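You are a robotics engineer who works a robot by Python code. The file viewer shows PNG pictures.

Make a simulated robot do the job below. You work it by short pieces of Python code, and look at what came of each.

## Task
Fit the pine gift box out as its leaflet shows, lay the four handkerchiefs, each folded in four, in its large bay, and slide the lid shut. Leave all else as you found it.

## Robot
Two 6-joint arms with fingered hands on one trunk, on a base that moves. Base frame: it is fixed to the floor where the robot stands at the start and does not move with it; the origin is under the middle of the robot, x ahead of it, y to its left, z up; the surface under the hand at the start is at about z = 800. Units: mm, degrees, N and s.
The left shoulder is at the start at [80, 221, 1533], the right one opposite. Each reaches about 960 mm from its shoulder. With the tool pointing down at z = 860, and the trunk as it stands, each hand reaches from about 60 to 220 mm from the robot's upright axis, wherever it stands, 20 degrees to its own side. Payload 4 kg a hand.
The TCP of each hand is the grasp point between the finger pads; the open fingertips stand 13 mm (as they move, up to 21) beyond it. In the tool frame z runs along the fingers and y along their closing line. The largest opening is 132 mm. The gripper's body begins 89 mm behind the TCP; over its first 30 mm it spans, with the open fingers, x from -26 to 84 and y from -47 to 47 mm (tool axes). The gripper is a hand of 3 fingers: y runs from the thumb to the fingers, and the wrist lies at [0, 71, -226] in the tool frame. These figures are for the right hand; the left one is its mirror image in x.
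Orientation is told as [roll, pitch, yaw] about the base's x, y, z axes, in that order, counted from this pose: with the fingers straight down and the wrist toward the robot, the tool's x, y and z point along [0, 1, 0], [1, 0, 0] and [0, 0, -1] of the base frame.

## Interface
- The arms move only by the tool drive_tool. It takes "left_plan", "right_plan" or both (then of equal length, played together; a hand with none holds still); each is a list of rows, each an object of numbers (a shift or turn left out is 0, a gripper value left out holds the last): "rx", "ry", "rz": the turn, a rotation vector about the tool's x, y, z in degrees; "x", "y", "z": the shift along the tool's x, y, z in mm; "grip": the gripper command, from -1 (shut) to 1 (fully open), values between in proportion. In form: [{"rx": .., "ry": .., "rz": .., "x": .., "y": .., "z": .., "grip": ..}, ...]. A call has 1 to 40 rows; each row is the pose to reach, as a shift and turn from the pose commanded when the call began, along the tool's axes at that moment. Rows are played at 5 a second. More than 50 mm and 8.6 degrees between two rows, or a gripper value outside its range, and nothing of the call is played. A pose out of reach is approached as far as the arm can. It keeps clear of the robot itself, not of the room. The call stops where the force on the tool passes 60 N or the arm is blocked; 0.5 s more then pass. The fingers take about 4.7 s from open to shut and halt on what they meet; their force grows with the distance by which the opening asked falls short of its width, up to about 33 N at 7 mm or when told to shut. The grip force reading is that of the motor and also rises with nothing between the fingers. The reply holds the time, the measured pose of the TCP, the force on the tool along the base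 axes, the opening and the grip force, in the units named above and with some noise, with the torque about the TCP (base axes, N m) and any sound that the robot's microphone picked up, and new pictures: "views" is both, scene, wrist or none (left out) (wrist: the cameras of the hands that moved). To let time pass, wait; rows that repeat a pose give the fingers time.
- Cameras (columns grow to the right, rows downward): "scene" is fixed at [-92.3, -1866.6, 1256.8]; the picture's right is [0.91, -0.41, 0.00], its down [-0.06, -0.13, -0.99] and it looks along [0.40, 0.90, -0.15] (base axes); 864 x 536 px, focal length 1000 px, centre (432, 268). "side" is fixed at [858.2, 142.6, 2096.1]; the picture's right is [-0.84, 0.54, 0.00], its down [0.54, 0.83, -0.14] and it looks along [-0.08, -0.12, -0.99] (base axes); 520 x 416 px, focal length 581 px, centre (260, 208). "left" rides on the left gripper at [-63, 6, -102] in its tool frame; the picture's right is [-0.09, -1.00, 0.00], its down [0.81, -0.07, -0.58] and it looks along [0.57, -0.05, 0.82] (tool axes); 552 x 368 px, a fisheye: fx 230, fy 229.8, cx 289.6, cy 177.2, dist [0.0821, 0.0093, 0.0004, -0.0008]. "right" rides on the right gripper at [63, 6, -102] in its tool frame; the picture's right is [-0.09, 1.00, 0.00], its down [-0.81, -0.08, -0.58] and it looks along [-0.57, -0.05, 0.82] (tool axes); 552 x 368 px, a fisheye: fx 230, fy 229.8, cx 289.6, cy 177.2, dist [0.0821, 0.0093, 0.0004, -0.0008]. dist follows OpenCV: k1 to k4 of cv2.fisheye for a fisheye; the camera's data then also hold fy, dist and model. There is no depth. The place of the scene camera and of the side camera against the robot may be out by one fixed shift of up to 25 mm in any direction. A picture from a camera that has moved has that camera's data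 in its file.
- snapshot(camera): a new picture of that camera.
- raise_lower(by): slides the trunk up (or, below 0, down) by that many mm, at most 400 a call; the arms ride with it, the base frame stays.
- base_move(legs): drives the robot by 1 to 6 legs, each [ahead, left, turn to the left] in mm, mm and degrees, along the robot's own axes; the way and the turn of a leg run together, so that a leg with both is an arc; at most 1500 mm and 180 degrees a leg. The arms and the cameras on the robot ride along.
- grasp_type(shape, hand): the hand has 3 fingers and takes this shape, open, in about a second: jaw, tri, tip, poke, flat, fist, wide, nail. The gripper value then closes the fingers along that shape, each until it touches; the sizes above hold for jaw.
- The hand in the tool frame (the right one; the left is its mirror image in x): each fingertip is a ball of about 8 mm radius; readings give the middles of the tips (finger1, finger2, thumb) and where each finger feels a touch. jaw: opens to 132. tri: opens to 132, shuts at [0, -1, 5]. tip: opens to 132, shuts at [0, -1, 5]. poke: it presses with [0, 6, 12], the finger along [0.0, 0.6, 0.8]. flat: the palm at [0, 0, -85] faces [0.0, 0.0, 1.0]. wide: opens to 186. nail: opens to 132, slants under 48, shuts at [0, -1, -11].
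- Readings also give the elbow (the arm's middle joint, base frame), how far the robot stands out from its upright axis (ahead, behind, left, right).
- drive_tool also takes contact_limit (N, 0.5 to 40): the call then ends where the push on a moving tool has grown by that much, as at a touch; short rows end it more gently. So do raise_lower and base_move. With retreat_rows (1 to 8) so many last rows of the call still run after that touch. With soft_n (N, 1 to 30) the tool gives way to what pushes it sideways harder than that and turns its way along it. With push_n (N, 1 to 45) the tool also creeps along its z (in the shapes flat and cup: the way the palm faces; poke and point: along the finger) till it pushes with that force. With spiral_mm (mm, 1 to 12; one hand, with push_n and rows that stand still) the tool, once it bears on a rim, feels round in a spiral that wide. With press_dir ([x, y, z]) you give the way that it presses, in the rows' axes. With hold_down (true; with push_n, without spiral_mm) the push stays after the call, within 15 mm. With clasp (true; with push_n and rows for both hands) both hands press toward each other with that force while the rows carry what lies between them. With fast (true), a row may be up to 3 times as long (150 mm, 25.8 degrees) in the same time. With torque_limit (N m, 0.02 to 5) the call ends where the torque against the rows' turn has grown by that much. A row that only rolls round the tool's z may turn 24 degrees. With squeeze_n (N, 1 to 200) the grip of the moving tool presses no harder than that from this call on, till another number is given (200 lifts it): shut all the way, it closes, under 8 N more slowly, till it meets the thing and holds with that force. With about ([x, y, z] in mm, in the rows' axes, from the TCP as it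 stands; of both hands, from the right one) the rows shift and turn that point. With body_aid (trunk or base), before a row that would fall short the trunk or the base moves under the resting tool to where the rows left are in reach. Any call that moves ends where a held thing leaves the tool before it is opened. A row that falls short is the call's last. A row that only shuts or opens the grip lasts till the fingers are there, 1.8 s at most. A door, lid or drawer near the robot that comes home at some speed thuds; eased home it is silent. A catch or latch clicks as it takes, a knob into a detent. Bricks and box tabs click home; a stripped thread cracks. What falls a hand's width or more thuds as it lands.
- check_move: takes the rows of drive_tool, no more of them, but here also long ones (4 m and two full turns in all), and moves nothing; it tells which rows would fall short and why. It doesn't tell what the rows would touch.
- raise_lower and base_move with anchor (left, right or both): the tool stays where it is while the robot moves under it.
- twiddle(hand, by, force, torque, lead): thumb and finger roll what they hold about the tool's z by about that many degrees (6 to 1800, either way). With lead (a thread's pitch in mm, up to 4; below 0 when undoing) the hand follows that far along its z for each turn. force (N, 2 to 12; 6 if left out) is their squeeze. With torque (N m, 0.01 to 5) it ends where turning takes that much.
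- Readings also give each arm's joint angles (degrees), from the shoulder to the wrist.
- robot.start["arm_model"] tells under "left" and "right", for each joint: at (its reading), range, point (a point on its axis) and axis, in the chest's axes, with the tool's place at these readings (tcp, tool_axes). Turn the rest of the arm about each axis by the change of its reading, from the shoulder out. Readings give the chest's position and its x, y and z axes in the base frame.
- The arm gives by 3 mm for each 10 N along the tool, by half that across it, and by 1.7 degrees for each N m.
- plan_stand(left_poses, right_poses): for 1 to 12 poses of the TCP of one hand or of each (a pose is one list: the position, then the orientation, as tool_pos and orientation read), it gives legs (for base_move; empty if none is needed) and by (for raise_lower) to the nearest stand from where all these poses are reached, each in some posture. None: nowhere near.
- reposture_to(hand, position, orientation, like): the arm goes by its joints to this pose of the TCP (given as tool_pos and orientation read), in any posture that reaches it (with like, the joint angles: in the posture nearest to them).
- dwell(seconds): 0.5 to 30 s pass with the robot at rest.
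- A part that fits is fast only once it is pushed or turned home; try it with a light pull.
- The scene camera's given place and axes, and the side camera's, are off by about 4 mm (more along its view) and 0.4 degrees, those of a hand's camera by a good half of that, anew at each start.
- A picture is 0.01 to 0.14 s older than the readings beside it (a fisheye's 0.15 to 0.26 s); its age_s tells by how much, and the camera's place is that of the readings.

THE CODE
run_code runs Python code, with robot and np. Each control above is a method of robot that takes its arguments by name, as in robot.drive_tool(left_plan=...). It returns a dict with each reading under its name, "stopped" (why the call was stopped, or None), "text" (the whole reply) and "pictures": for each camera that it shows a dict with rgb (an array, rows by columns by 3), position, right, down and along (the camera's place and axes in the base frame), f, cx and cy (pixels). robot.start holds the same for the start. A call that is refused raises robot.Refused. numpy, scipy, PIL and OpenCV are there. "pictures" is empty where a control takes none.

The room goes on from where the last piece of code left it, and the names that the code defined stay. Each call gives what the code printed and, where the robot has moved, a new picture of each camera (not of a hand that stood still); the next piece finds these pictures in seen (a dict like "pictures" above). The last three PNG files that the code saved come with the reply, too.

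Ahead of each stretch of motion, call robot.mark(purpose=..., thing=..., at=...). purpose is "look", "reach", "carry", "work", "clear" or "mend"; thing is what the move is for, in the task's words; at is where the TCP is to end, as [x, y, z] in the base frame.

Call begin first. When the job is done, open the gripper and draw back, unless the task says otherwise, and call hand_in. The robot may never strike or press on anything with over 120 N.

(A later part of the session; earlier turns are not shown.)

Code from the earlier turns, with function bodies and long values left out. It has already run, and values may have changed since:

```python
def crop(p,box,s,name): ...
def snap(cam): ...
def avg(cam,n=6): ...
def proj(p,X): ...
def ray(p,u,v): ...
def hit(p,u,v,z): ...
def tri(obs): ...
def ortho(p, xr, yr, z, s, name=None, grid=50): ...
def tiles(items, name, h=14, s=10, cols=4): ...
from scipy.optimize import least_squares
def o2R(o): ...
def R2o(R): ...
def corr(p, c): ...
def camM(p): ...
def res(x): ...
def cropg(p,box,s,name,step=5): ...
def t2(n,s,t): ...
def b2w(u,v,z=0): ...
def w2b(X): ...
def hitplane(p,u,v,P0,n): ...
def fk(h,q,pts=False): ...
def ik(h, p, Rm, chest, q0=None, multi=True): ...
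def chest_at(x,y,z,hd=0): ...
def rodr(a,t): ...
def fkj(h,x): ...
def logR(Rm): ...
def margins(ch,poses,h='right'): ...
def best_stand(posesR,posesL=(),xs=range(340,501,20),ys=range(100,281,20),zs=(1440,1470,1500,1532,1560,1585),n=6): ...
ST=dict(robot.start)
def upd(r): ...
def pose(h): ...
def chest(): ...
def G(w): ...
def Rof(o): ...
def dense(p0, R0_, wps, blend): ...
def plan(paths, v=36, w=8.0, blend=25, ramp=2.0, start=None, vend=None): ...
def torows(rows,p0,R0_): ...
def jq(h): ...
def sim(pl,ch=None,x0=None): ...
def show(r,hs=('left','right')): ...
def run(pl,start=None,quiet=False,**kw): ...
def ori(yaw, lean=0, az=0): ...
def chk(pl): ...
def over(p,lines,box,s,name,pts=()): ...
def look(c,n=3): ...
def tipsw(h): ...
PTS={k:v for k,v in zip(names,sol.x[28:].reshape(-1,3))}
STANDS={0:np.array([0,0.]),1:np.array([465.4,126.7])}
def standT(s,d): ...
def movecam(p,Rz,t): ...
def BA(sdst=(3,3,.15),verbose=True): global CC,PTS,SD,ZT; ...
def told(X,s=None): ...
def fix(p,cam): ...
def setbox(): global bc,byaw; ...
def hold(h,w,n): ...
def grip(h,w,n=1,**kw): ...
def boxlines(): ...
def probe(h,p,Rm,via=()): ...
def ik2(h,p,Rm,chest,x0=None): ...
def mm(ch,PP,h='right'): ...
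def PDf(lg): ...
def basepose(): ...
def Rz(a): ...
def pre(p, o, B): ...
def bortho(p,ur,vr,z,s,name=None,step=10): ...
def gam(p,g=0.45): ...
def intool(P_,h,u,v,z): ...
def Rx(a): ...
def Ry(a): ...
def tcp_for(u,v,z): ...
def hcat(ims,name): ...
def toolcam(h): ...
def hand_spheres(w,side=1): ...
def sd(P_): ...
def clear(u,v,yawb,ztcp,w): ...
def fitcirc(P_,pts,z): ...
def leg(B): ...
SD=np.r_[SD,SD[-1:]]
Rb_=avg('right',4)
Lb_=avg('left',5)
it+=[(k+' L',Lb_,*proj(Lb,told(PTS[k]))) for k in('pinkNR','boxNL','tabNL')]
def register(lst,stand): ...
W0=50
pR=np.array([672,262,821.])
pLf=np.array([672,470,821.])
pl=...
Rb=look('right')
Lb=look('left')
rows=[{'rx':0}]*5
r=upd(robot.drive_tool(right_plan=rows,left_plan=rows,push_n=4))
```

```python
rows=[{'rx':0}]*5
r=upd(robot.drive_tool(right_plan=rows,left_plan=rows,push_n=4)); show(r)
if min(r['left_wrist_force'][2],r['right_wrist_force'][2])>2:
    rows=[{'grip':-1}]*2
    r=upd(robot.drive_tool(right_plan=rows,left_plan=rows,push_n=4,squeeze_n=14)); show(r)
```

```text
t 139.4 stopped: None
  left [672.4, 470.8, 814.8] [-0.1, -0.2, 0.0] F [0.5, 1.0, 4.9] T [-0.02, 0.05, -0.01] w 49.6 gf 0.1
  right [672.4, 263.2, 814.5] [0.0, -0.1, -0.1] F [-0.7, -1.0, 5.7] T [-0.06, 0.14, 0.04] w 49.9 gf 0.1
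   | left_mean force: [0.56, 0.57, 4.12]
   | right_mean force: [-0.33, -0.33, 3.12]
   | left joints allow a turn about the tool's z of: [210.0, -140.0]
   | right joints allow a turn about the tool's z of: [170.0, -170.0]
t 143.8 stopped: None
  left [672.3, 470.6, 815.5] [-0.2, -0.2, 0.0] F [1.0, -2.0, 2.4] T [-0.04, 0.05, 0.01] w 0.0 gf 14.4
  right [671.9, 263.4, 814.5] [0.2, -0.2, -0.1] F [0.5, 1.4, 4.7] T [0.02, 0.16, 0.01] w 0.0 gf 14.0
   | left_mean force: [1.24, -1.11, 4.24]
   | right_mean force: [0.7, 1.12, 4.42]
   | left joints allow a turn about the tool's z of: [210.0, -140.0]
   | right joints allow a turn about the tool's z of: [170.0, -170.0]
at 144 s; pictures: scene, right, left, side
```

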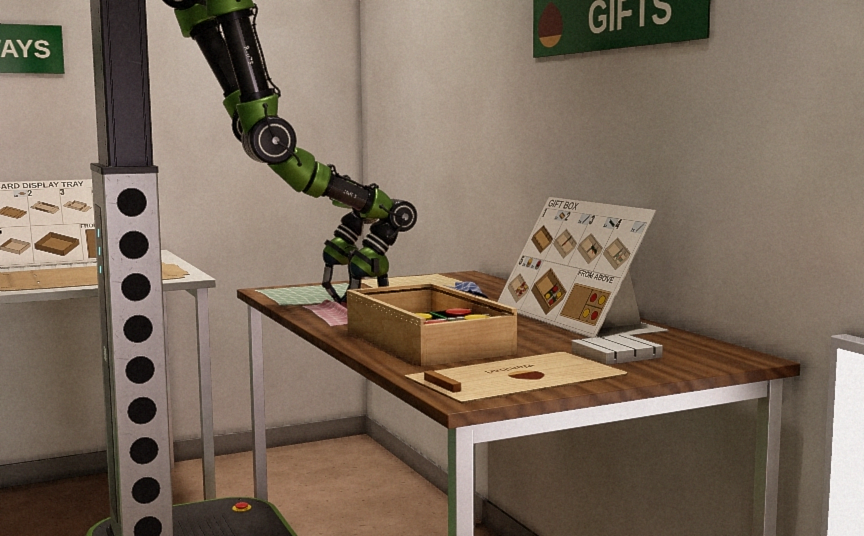

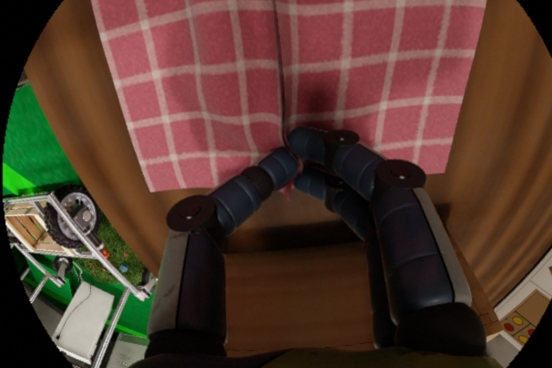

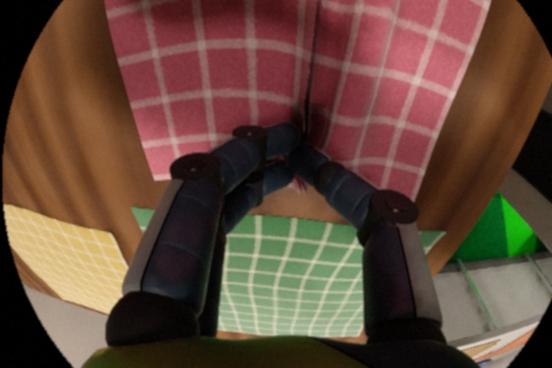

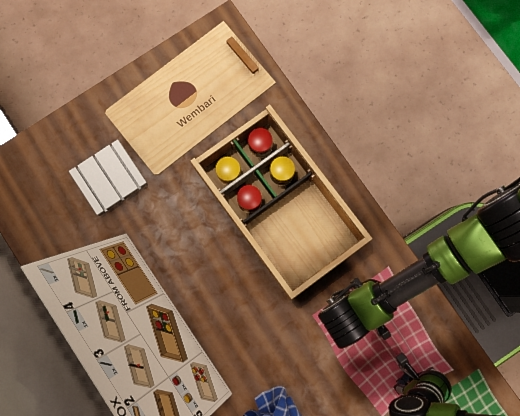

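```python
Rb=look('right'); Lb=look('left')
hcat([cropg(gam(Lb,.6),(230,70,370,220),4.5,None),cropg(gam(Rb,.6),(220,70,360,220),4.5,None)],'a.png')
print(ST['right_fingertips'],ST['left_fingertips'])
pR,RR=pose('right'); pL,RL=pose('left')
robot.mark(purpose='work',thing='pink handkerchief',at=[700,263,945])
pl=plan({'right':[(pR+[0,0,35],ori(0,3,0)),(pR+[8,0,90],ori(0,18,0)),(pR+[25,0,135],ori(0,27,0))],'left':[(pL+[0,0,35],ori(0,3,0)),(pL+[8,0,90],ori(0,18,0)),(pL+[25,0,135],ori(0,27,0))]},v=[12,16,16],w=5,blend=15)
if chk(pl): run(pl)
```

```text
[[12.1, 5.0, 5.5], [-11.7, 5.4, 5.2], [0.1, -7.3, 4.3]] [[-11.2, 3.6, 5.6], [12.0, 4.4, 5.9], [0.4, -7.2, 4.6]]
right 12 rows; margins [7, 6, 4, 3, 3, 4, 5, 6, 7, 8, 8, 8] end [   0.  -13.  105.   -0. -105.   -0.] max dj 7
left 12 rows; margins [18, 16, 14, 11, 10, 10, 10, 11, 11, 11, 11, 11] end [ -39.   -1.   92.    8. -102.   40.] max dj 8
every row is in reach
t 147.3 stopped: None
  right [696.9, 263.8, 947.8] [-0.2, -26.8, 0.2] F [-1.8, -2.2, -2.2] T [0.39, -0.38, 0.1] w 0.0 gf 14.1
  left [697.1, 470.7, 949.7] [0.3, -27.0, -0.1] F [1.2, -2.0, -0.7] T [0.23, 0.16, 0.05] w 0.0 gf 13.7
   | left joints allow a turn about the tool's z of: [220.0, -120.0]
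   | right joints allow a turn about the tool's z of: [170.0, -170.0]
at 147 s; pictures: scene, right, left, side, a.png
```

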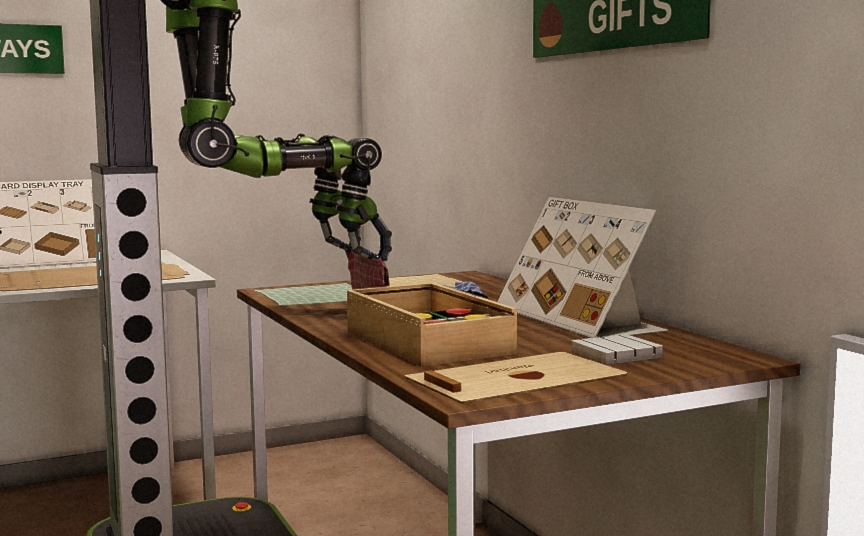

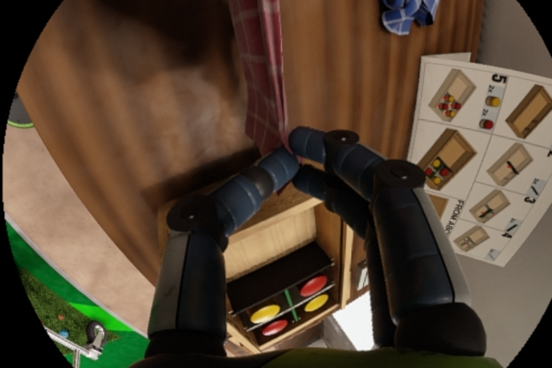

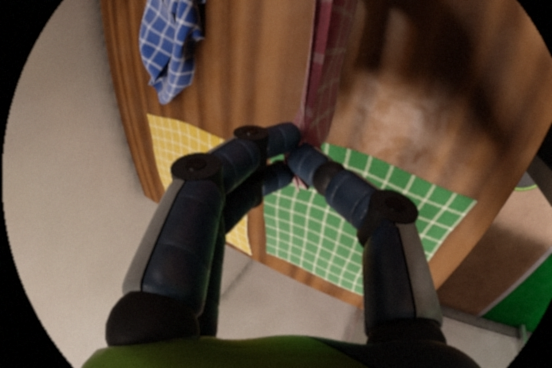

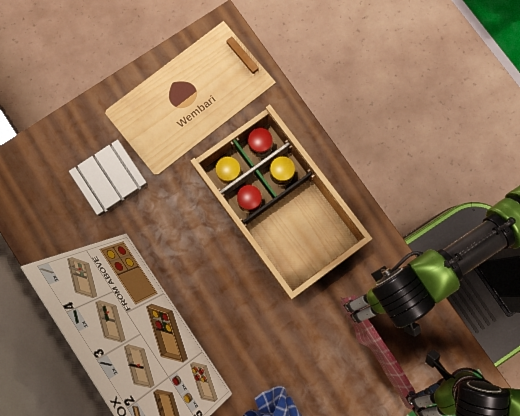

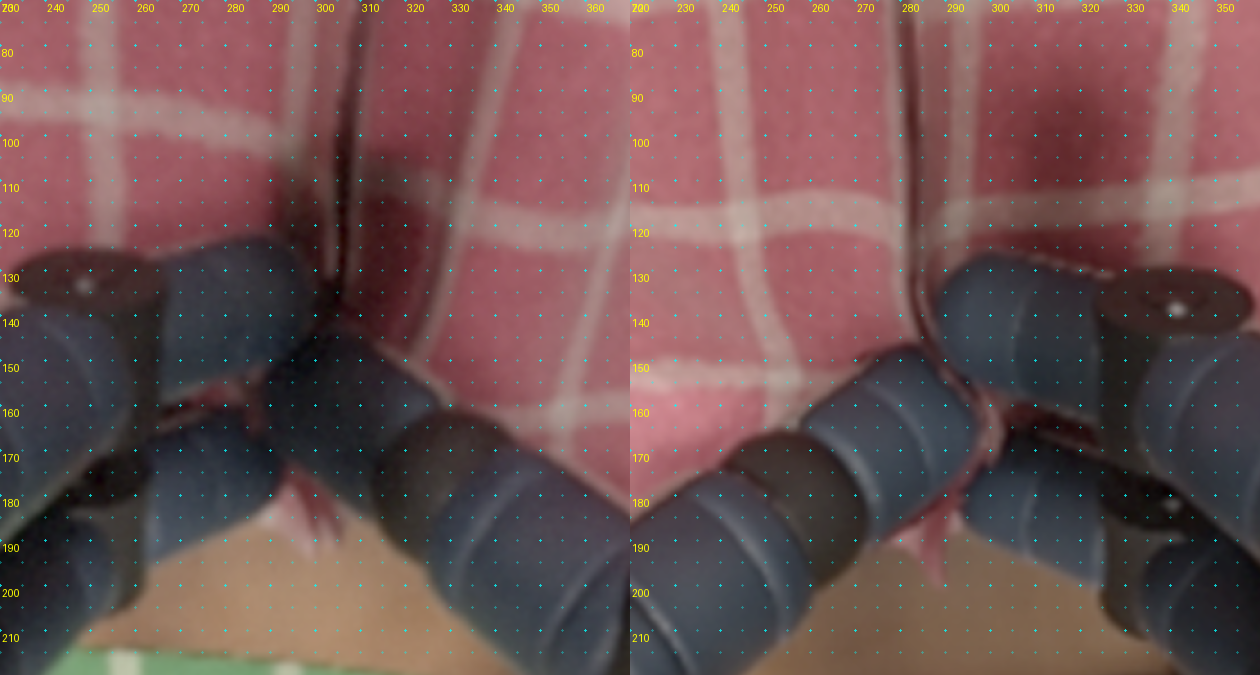

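```python
Sb=look('scene',4); Tb=look('side',4); Rb=look('right'); Lb=look('left')
hcat([cropg(gam(Sb,.7),(325,230,405,310),8,None),cropg(gam(Tb,.7),(335,285,435,410),6,None)],'a.png')
hcat([cropg(gam(Lb,.6),(270,0,390,200),4.5,None),cropg(gam(Rb,.6),(210,0,330,200),4.5,None)],'b.png')
```

```text
at 147 s; pictures: a.png, b.png
```

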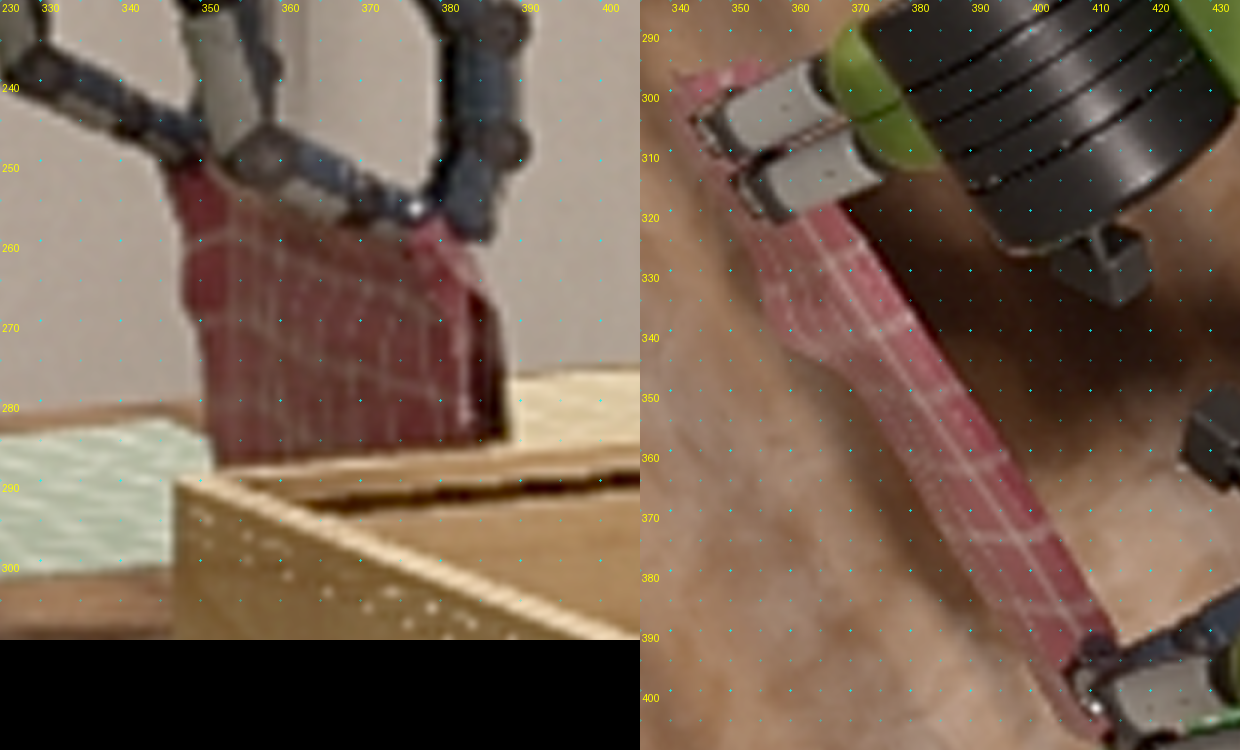

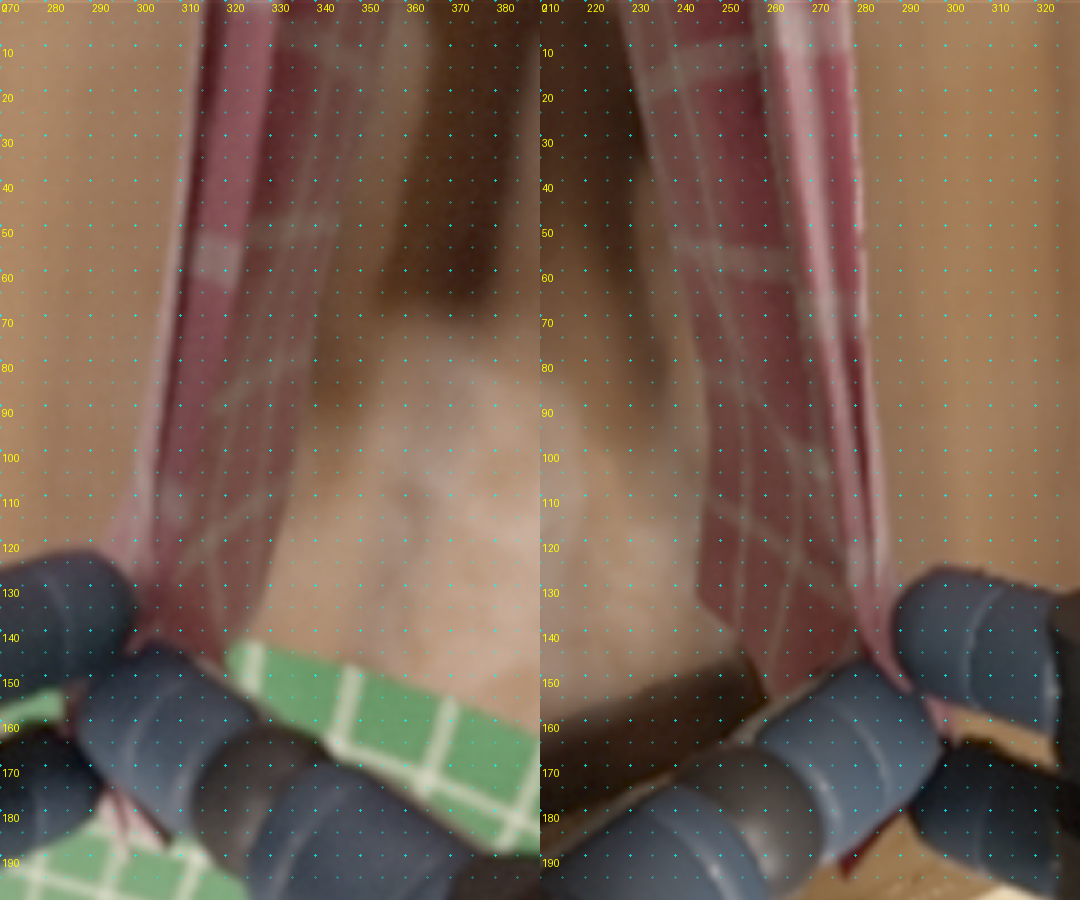

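```python
def two(wps,yR,yL,w=None):
    return {'right':[((x,yR,z),ori(0,ln,0),w) for x,z,ln in wps],'left':[((x,yL,z),ori(0,ln,0),w) for x,z,ln in wps]}
robot.mark(purpose='work',thing='pink handkerchief',at=[640,263,821])
pl=plan(two([(775,938,27),(772,920,27),(745,897,25),(690,850,22),(640,821,18)],263.3,471),v=[22,10,14,14,12],w=5,blend=[8,8,15,15])
if chk(pl):
    run(pl)
    Rb=look('right'); Lb=look('left'); Tb=look('side')
    hcat([ortho(Lb,(560,830),(380,540),804,2.6),ortho(Rb,(560,830),(200,360),804,2.6),ortho(Tb,(560,830),(200,540),804,2.6)],'a.png')
```

```text
right 20 rows; margins [8, 9, 9, 10, 11, 13, 14, 14, 15, 16, 17, 18, 18, 19, 20, 20, 20, 21, 20, 20] end [  0. -11.  81.  -0. -92.  -0.] max dj 4
left 20 rows; margins [11, 12, 12, 13, 15, 17, 18, 18, 19, 20, 21, 22, 23, 24, 25, 25, 25, 26, 26, 26] end [-41.   3.  67.  14. -87.  38.] max dj 4
every row is in reach
t 151.8 stopped: None
  right [640.3, 262.6, 820.9] [-0.1, -18.3, 0.1] F [-0.6, -0.1, -0.7] T [0.26, -0.13, 0.02] w 0.0 gf 14.4
  left [640.3, 470.5, 821.5] [0.1, -17.9, -0.3] F [0.9, -2.5, -0.1] T [0.12, 0.14, 0.01] w 0.0 gf 14.1
   | left joints allow a turn about the tool's z of: [220.0, -110.0]
   | right joints allow a turn about the tool's z of: [170.0, -170.0]
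at 152 s; pictures: scene, right, left, side, a.png
```

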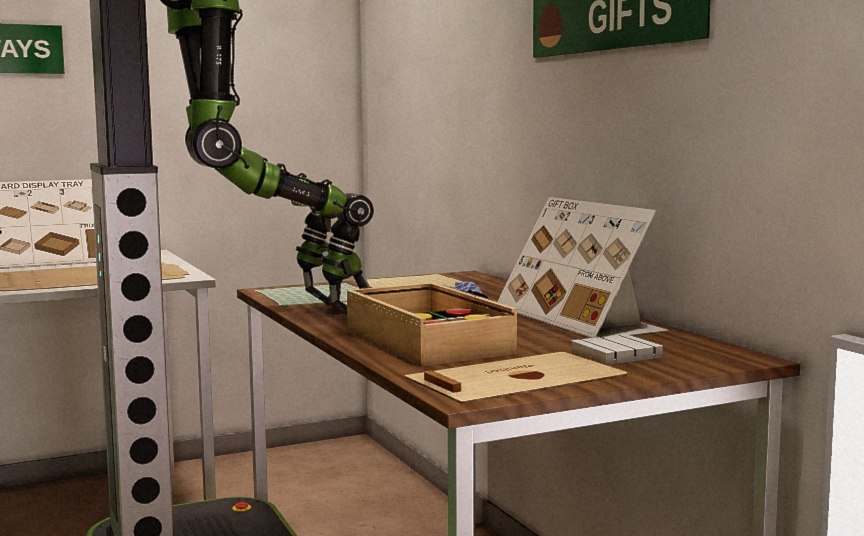

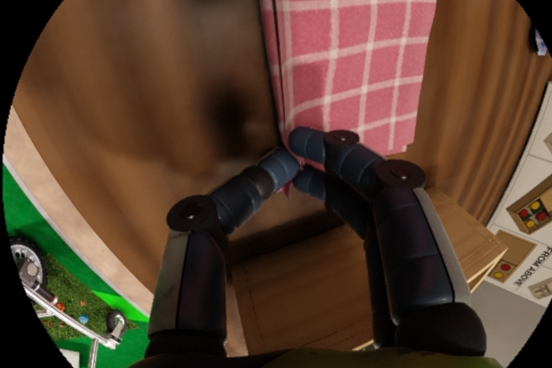

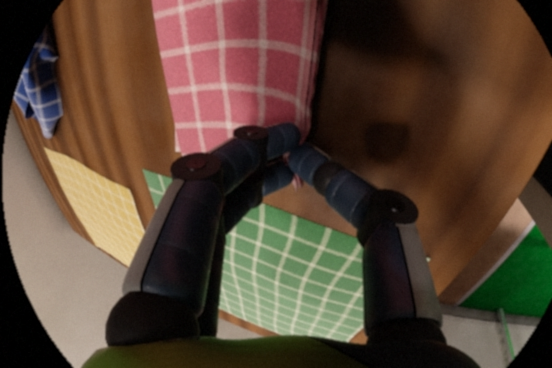

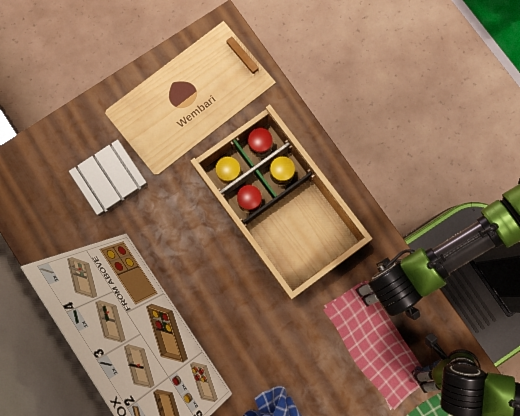

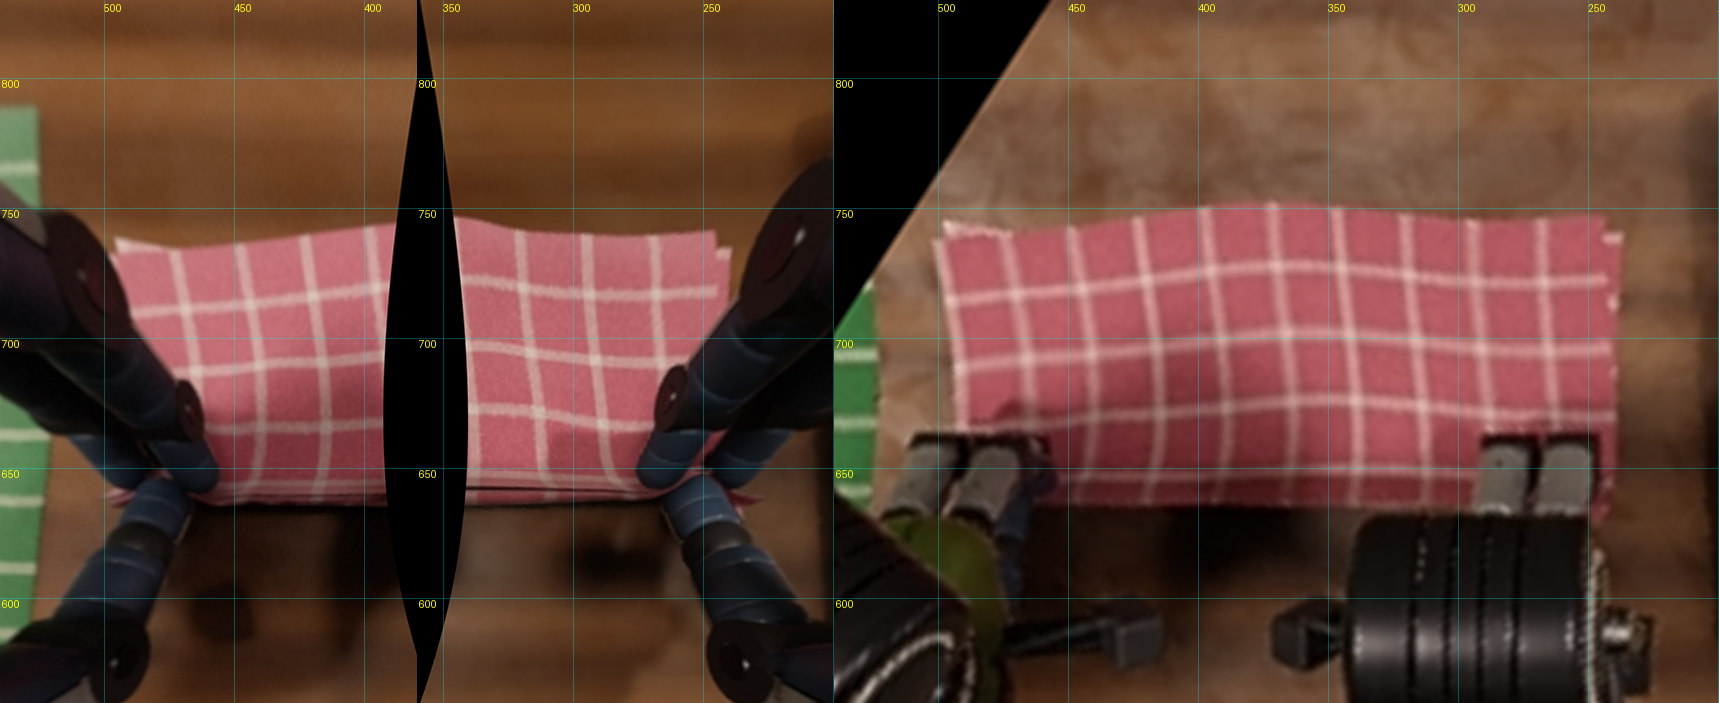

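```python
robot.mark(purpose='clear',thing='pink handkerchief',at=[640,263,860])
rows=[{'grip':G(28)}]
r=upd(robot.drive_tool(right_plan=rows,left_plan=rows)); show(r)
pR,RR=pose('right'); pL,RL=pose('left')
robot.mark(purpose='reach',thing='pink handkerchief',at=[685,367,816])
pl=plan({'right':[(pR+[-4,0,32],RR,W0),((668,330,866),ori(-50,8,0),W0),((686,367,850),ori(-90),W0)],
         'left':[(pL+[-4,0,32],RL,W0),((655,640,870),ori(0,14,0),W0),((665,762,850),ori(0,8,0),W0)]},v=[12,36,36],blend=[10,20])
if chk(pl):
    run(pl)
    Rb=look('right'); Lb=look('left'); Sb=look('scene')
    ortho(Rb,(560,830),(200,540),804,3,'a.png'); ortho(Lb,(500,830),(600,850),801.5,3,'b.png'); cropg(Sb,(280,270,370,335),10,'c.png')
```

```text
t 152.8 stopped: None
  left [640.0, 470.8, 821.2] [0.1, -17.9, -0.3] F [0.7, -0.7, 0.6] T [0.16, 0.15, 0.02] w 29.4 gf 0.0
  right [640.4, 262.3, 821.2] [-0.1, -18.3, 0.1] F [-0.3, -2.3, -0.1] T [0.31, -0.1, 0.02] w 26.9 gf 0.1
   | left_mean force: [0.88, -1.55, -0.01]
   | left_touch: [-, -, [-1.8, -24.3, 14.6]]
   | right_mean force: [-0.62, -1.26, -0.41]
   | right_touch: [-, -, [2.0, -23.5, 15.1]]
   | left joints allow a turn about the tool's z of: [220.0, -110.0]
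   | right joints allow a turn about the tool's z of: [170.0, -170.0]
right 17 rows; margins [20, 19, 17, 15, 14, 13, 13, 13, 15, 16, 19, 23, 26, 26, 26, 27, 27] end [ -6.  -5.  78.  42. -74.  83.] max dj 7
left 17 rows; margins [26, 24, 22, 20, 18, 16, 14, 13, 11, 9, 8, 8, 7, 7, 7, 7, 7] end [   9.   -2.   77.   -5. -106.   -9.] max dj 5
every row is in reach
t 157.6 stopped: None
  right [686.1, 367.0, 849.2] [-0.2, 0.1, -90.0] F [-0.1, -0.8, -0.2] T [0.12, -0.03, -0.01] w 50.2 gf 0.0
  left [663.7, 761.5, 848.1] [-0.1, -8.1, 0.1] F [0.5, -0.4, -0.1] T [0.07, 0.08, 0.0] w 50.2 gf 0.0
   | left joints allow a turn about the tool's z of: [150.0, -180.0]
   | right joints allow a turn about the tool's z of: [60.0, -280.0]
at 158 s; pictures: scene, right, left, side, a.png, b.png, c.png
```

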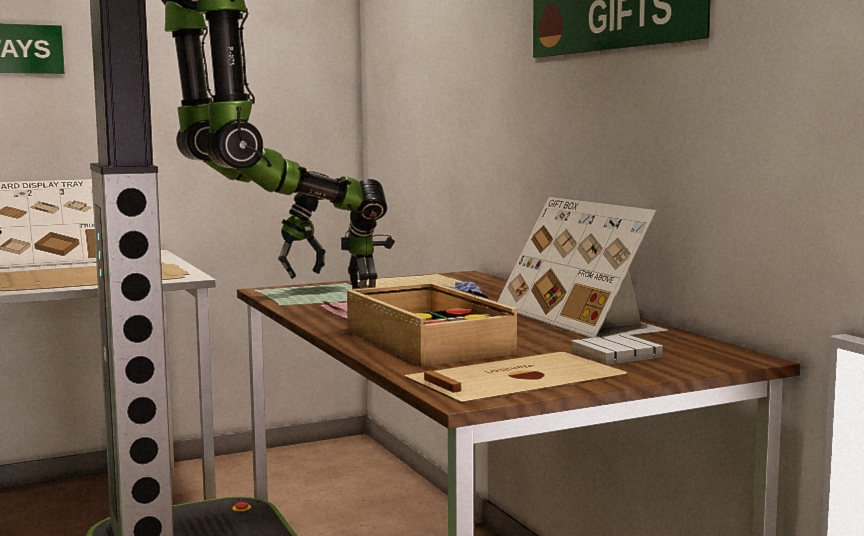

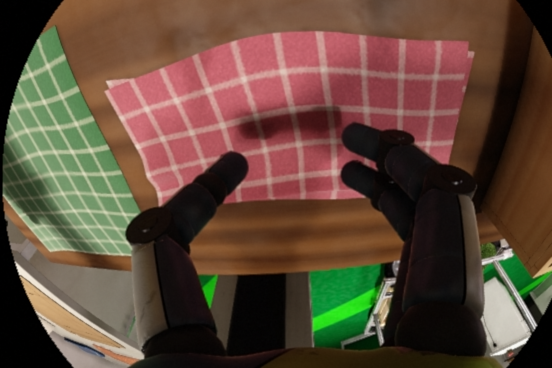

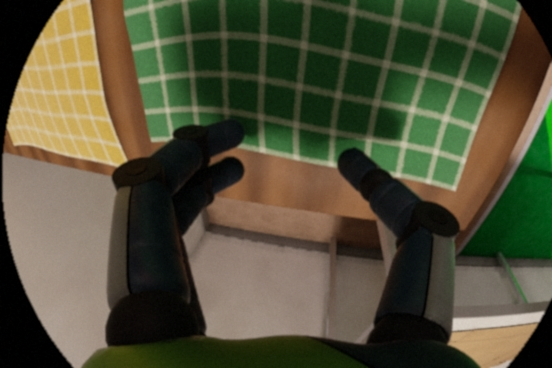

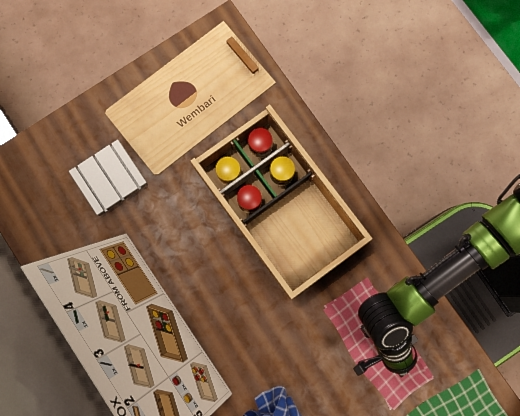

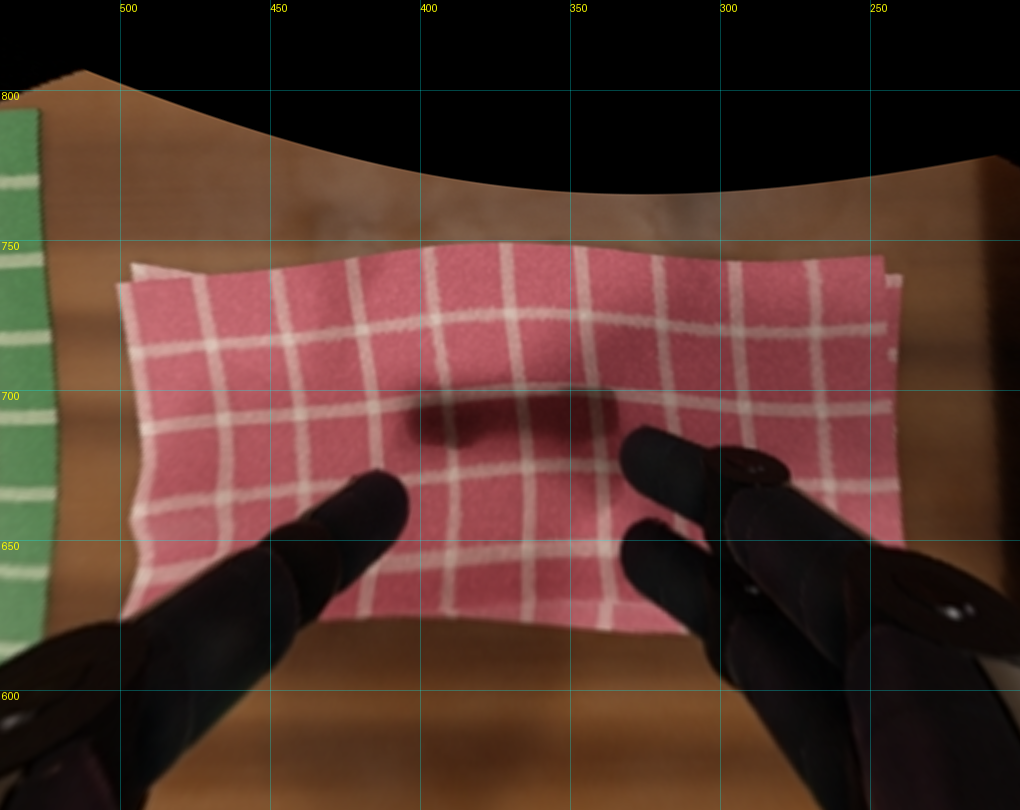

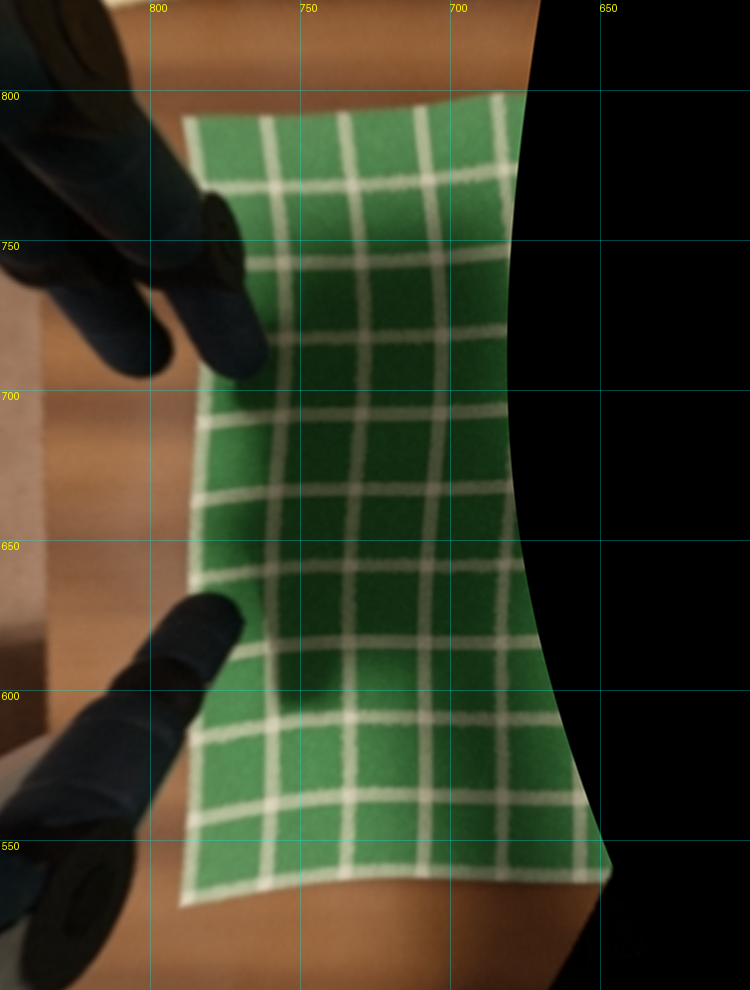

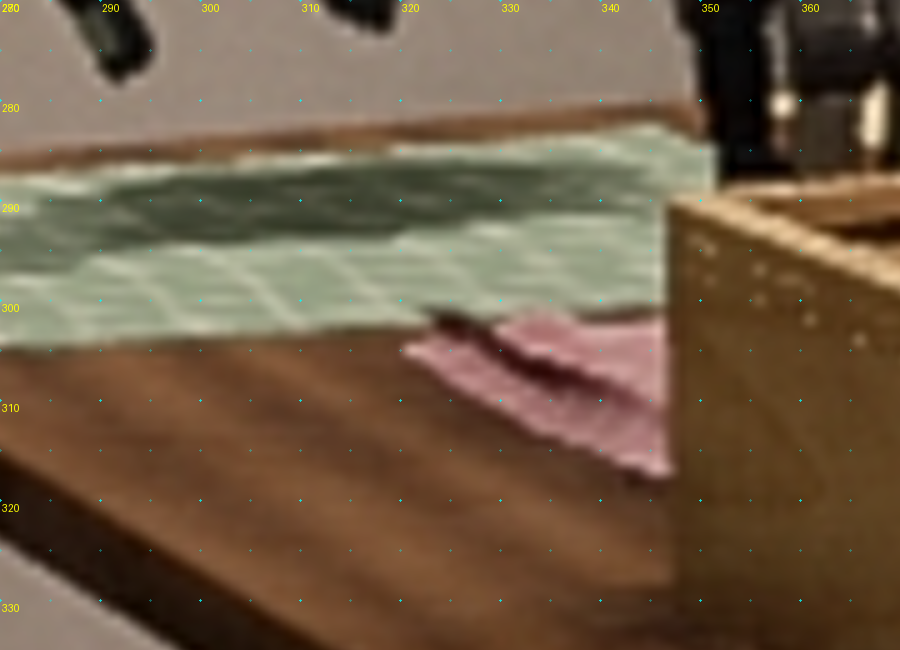

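```python
def pinch(hs,n=4,push=4,sq=14,maxit=4):
    for it in range(maxit):
        f0={h:ST[h+'_wrist_force'][2] for h in hs} if it==0 else f0
        r=upd(robot.drive_tool(**{h+'_plan':[{'rx':0}]*(n if it==0 else 3) for h in hs},push_n=push))
        if all(r[h+'_wrist_force'][2]-f0[h]>push*0.5 for h in hs): break
    show(r,hs)
    r=upd(robot.drive_tool(**{h+'_plan':[{'grip':-1}]*2 for h in hs},push_n=push,squeeze_n=sq)); show(r,hs); return r
pl=plan({'right':[((684,367.5,818.5),ori(-90),W0)]},v=14); run(pl)
robot.mark(purpose='work',thing='pink handkerchief',at=[684,367.5,816])
pinch(['right'],n=6)
Rb=look('right'); Tb=look('side')
ortho(Rb,(560,830),(200,540),804,3,'a.png'); ortho(Tb,(560,830),(200,540),804,3,'b.png'); cropg(gam(Rb,.7),(220,70,370,240),5,'c.png')
```

```text
t 159.5 stopped: None
  right [683.7, 367.0, 818.8] [-0.2, 0.0, -90.0] F [0.2, 0.1, -0.8] T [0.0, 0.02, 0.03] w 50.2 gf 0.1
   | right joints allow a turn about the tool's z of: [60.0, -280.0]
t 161.2 stopped: None
  right [684.1, 368.0, 814.7] [-0.2, 0.0, -90.0] F [-0.9, 0.1, 5.5] T [-0.08, 0.0, 0.0] w 50.6 gf 0.0
   | left_mean force: [0.33, -0.21, -0.12]
   | right_mean force: [-0.24, -0.06, 2.51]
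   | right joints allow a turn about the tool's z of: [60.0, -280.0]
t 164.4 stopped: None
  right [684.5, 367.8, 816.3] [-0.2, 0.1, -90.0] F [0.7, 0.0, 3.2] T [0.03, -0.03, 0.02] w 0.0 gf 13.9
   | left_mean force: [0.36, -0.2, -0.09]
   | right_mean force: [0.13, 0.34, 4.31]
   | right joints allow a turn about the tool's z of: [60.0, -280.0]
at 164 s; pictures: scene, right, side, a.png, b.png, c.png
```

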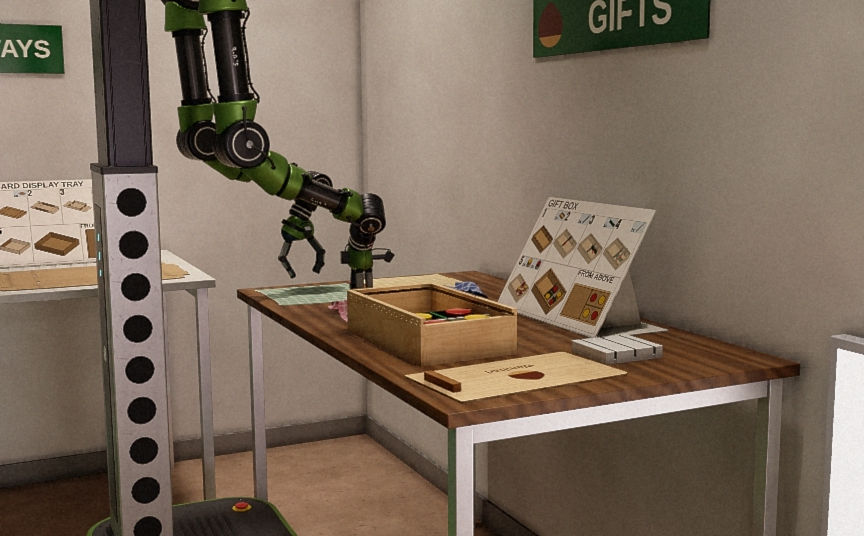

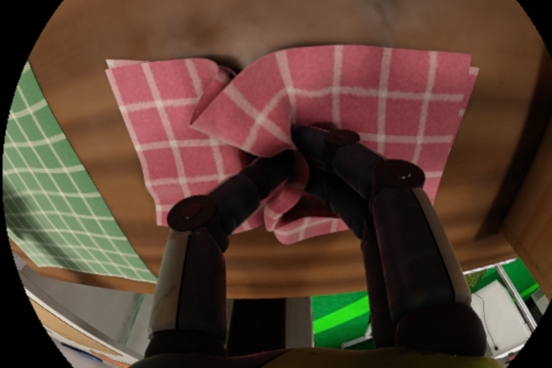

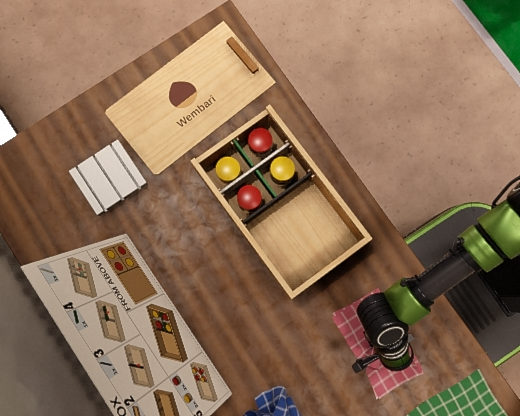

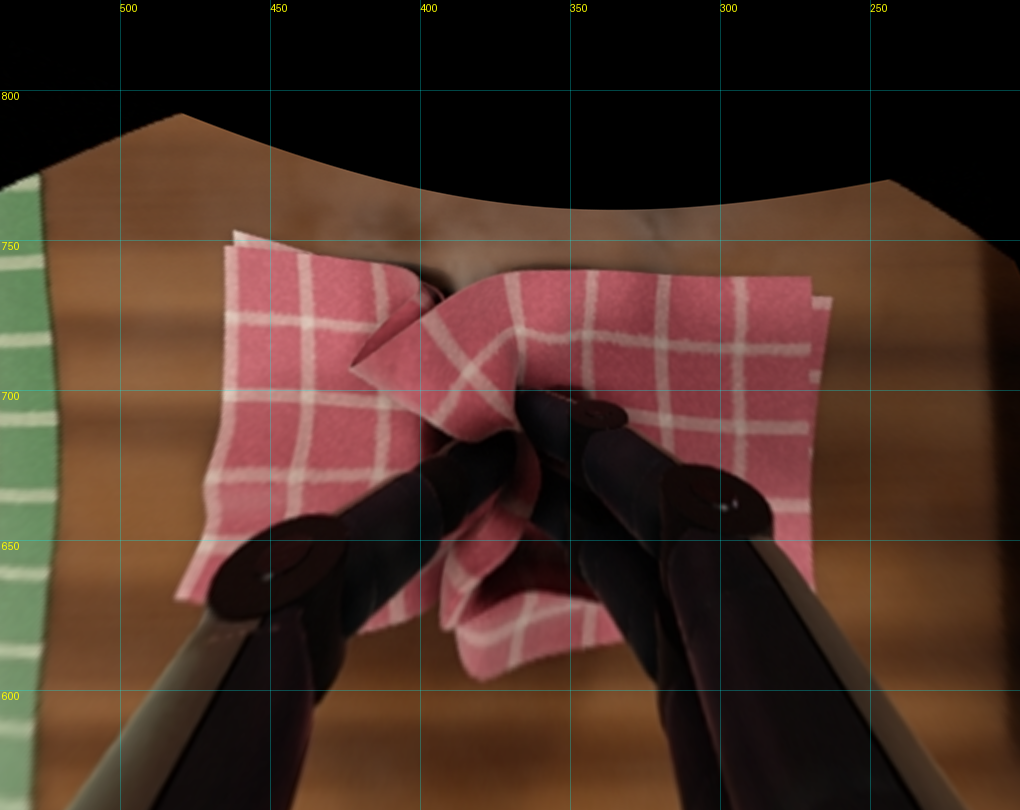

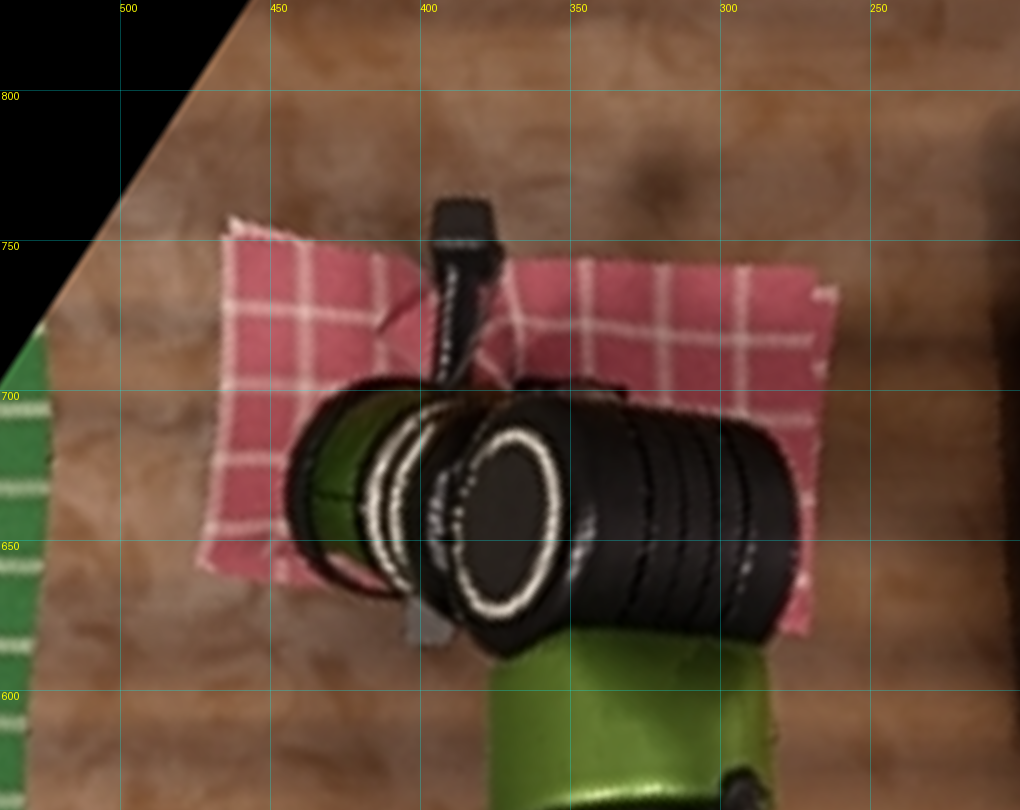

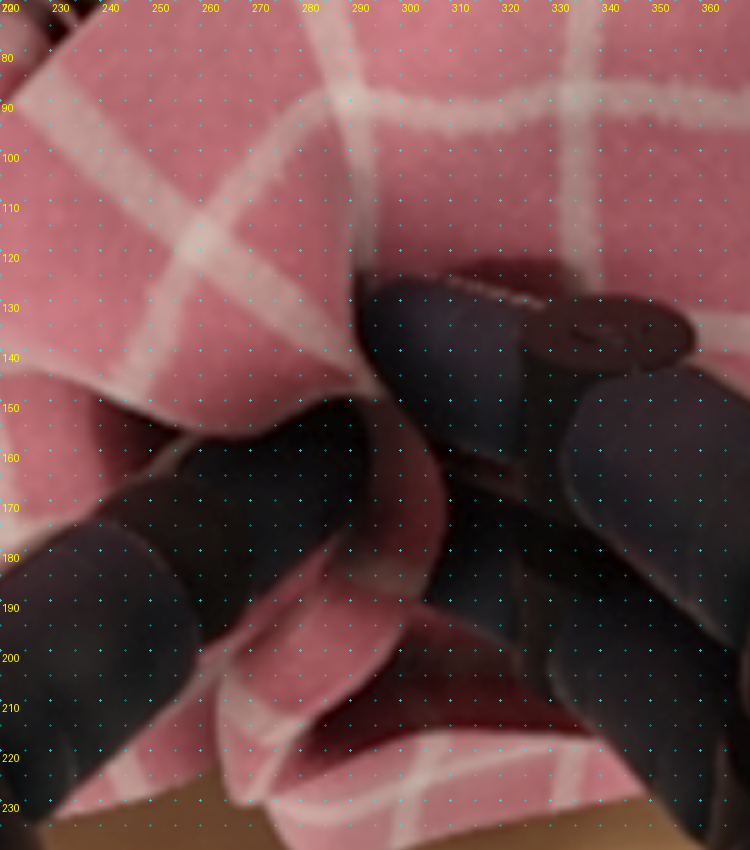

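```python
p,Rm=pose('right')
robot.mark(purpose='work',thing='pink handkerchief',at=[684,368,950])
pl=plan({'right':[(p+[0,0,134],Rm)]},v=15)
if chk(pl):
    run(pl)
    Rb=look('right'); Sb=look('scene',4); Tb=look('side')
    hcat([cropg(gam(Sb,.7),(325,230,405,310),8,None),cropg(gam(Rb,.7),(200,40,380,240),3.2,None)],'a.png')
```

```text
right 11 rows; margins [29, 28, 27, 26, 25, 24, 24, 23, 23, 23, 23] end [ -6.  -9.  99.  40. -87.  95.] max dj 4
every row is in reach
t 167.0 stopped: None
  right [683.2, 367.9, 949.2] [-0.2, 0.1, -90.0] F [0.4, 0.2, -1.1] T [-0.01, 0.08, 0.01] w 0.0 gf 13.8
   | right joints allow a turn about the tool's z of: [60.0, -50.0]
at 168 s; pictures: scene, right, side, a.png
```

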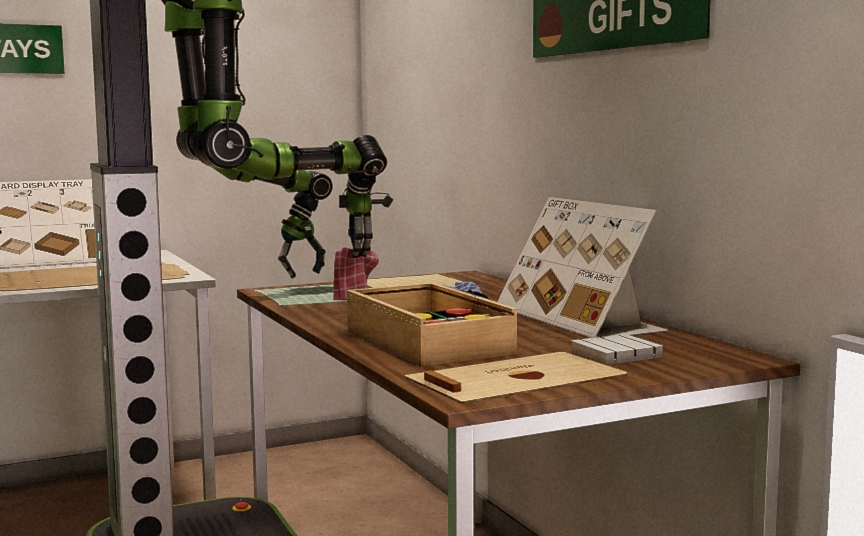

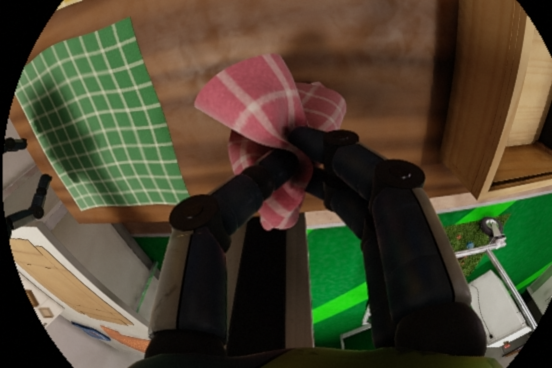

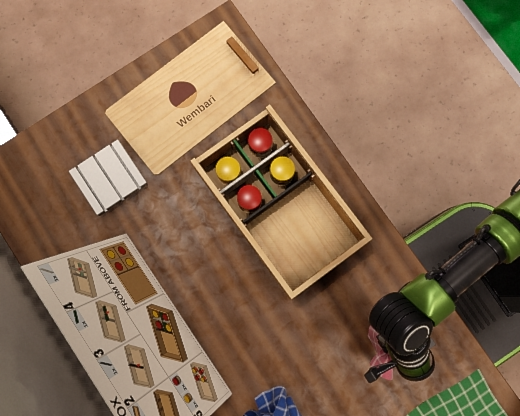

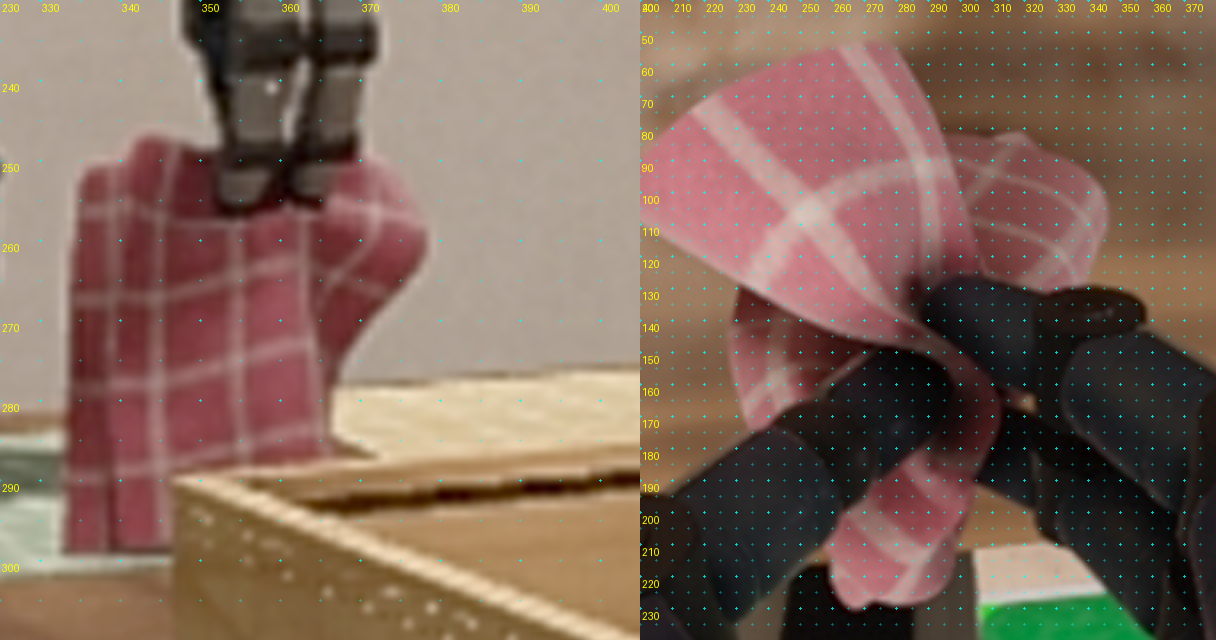

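```python
ortho(Rb,(600,780),(280,460),840,5,'a.png',grid=20)
ortho(Tb,(600,780),(280,460),880,5,'b.png',grid=20)
cropg(gam(Rb,.55),(185,40,365,240),6,'c.png')
for uv in((333,298),(338,298),(365,286),(377,258),(335,250)): print(hitplane(Sb,*uv,np.array([0,368,0]),np.array([0,1.,0])))
```

```text
[619.88 368.   838.72]
[632.32 368.   837.75]
[700.95 368.   861.64]
[732.72 368.   927.56]
[627.28 368.   953.12]
at 168 s; pictures: a.png, b.png, c.png
```

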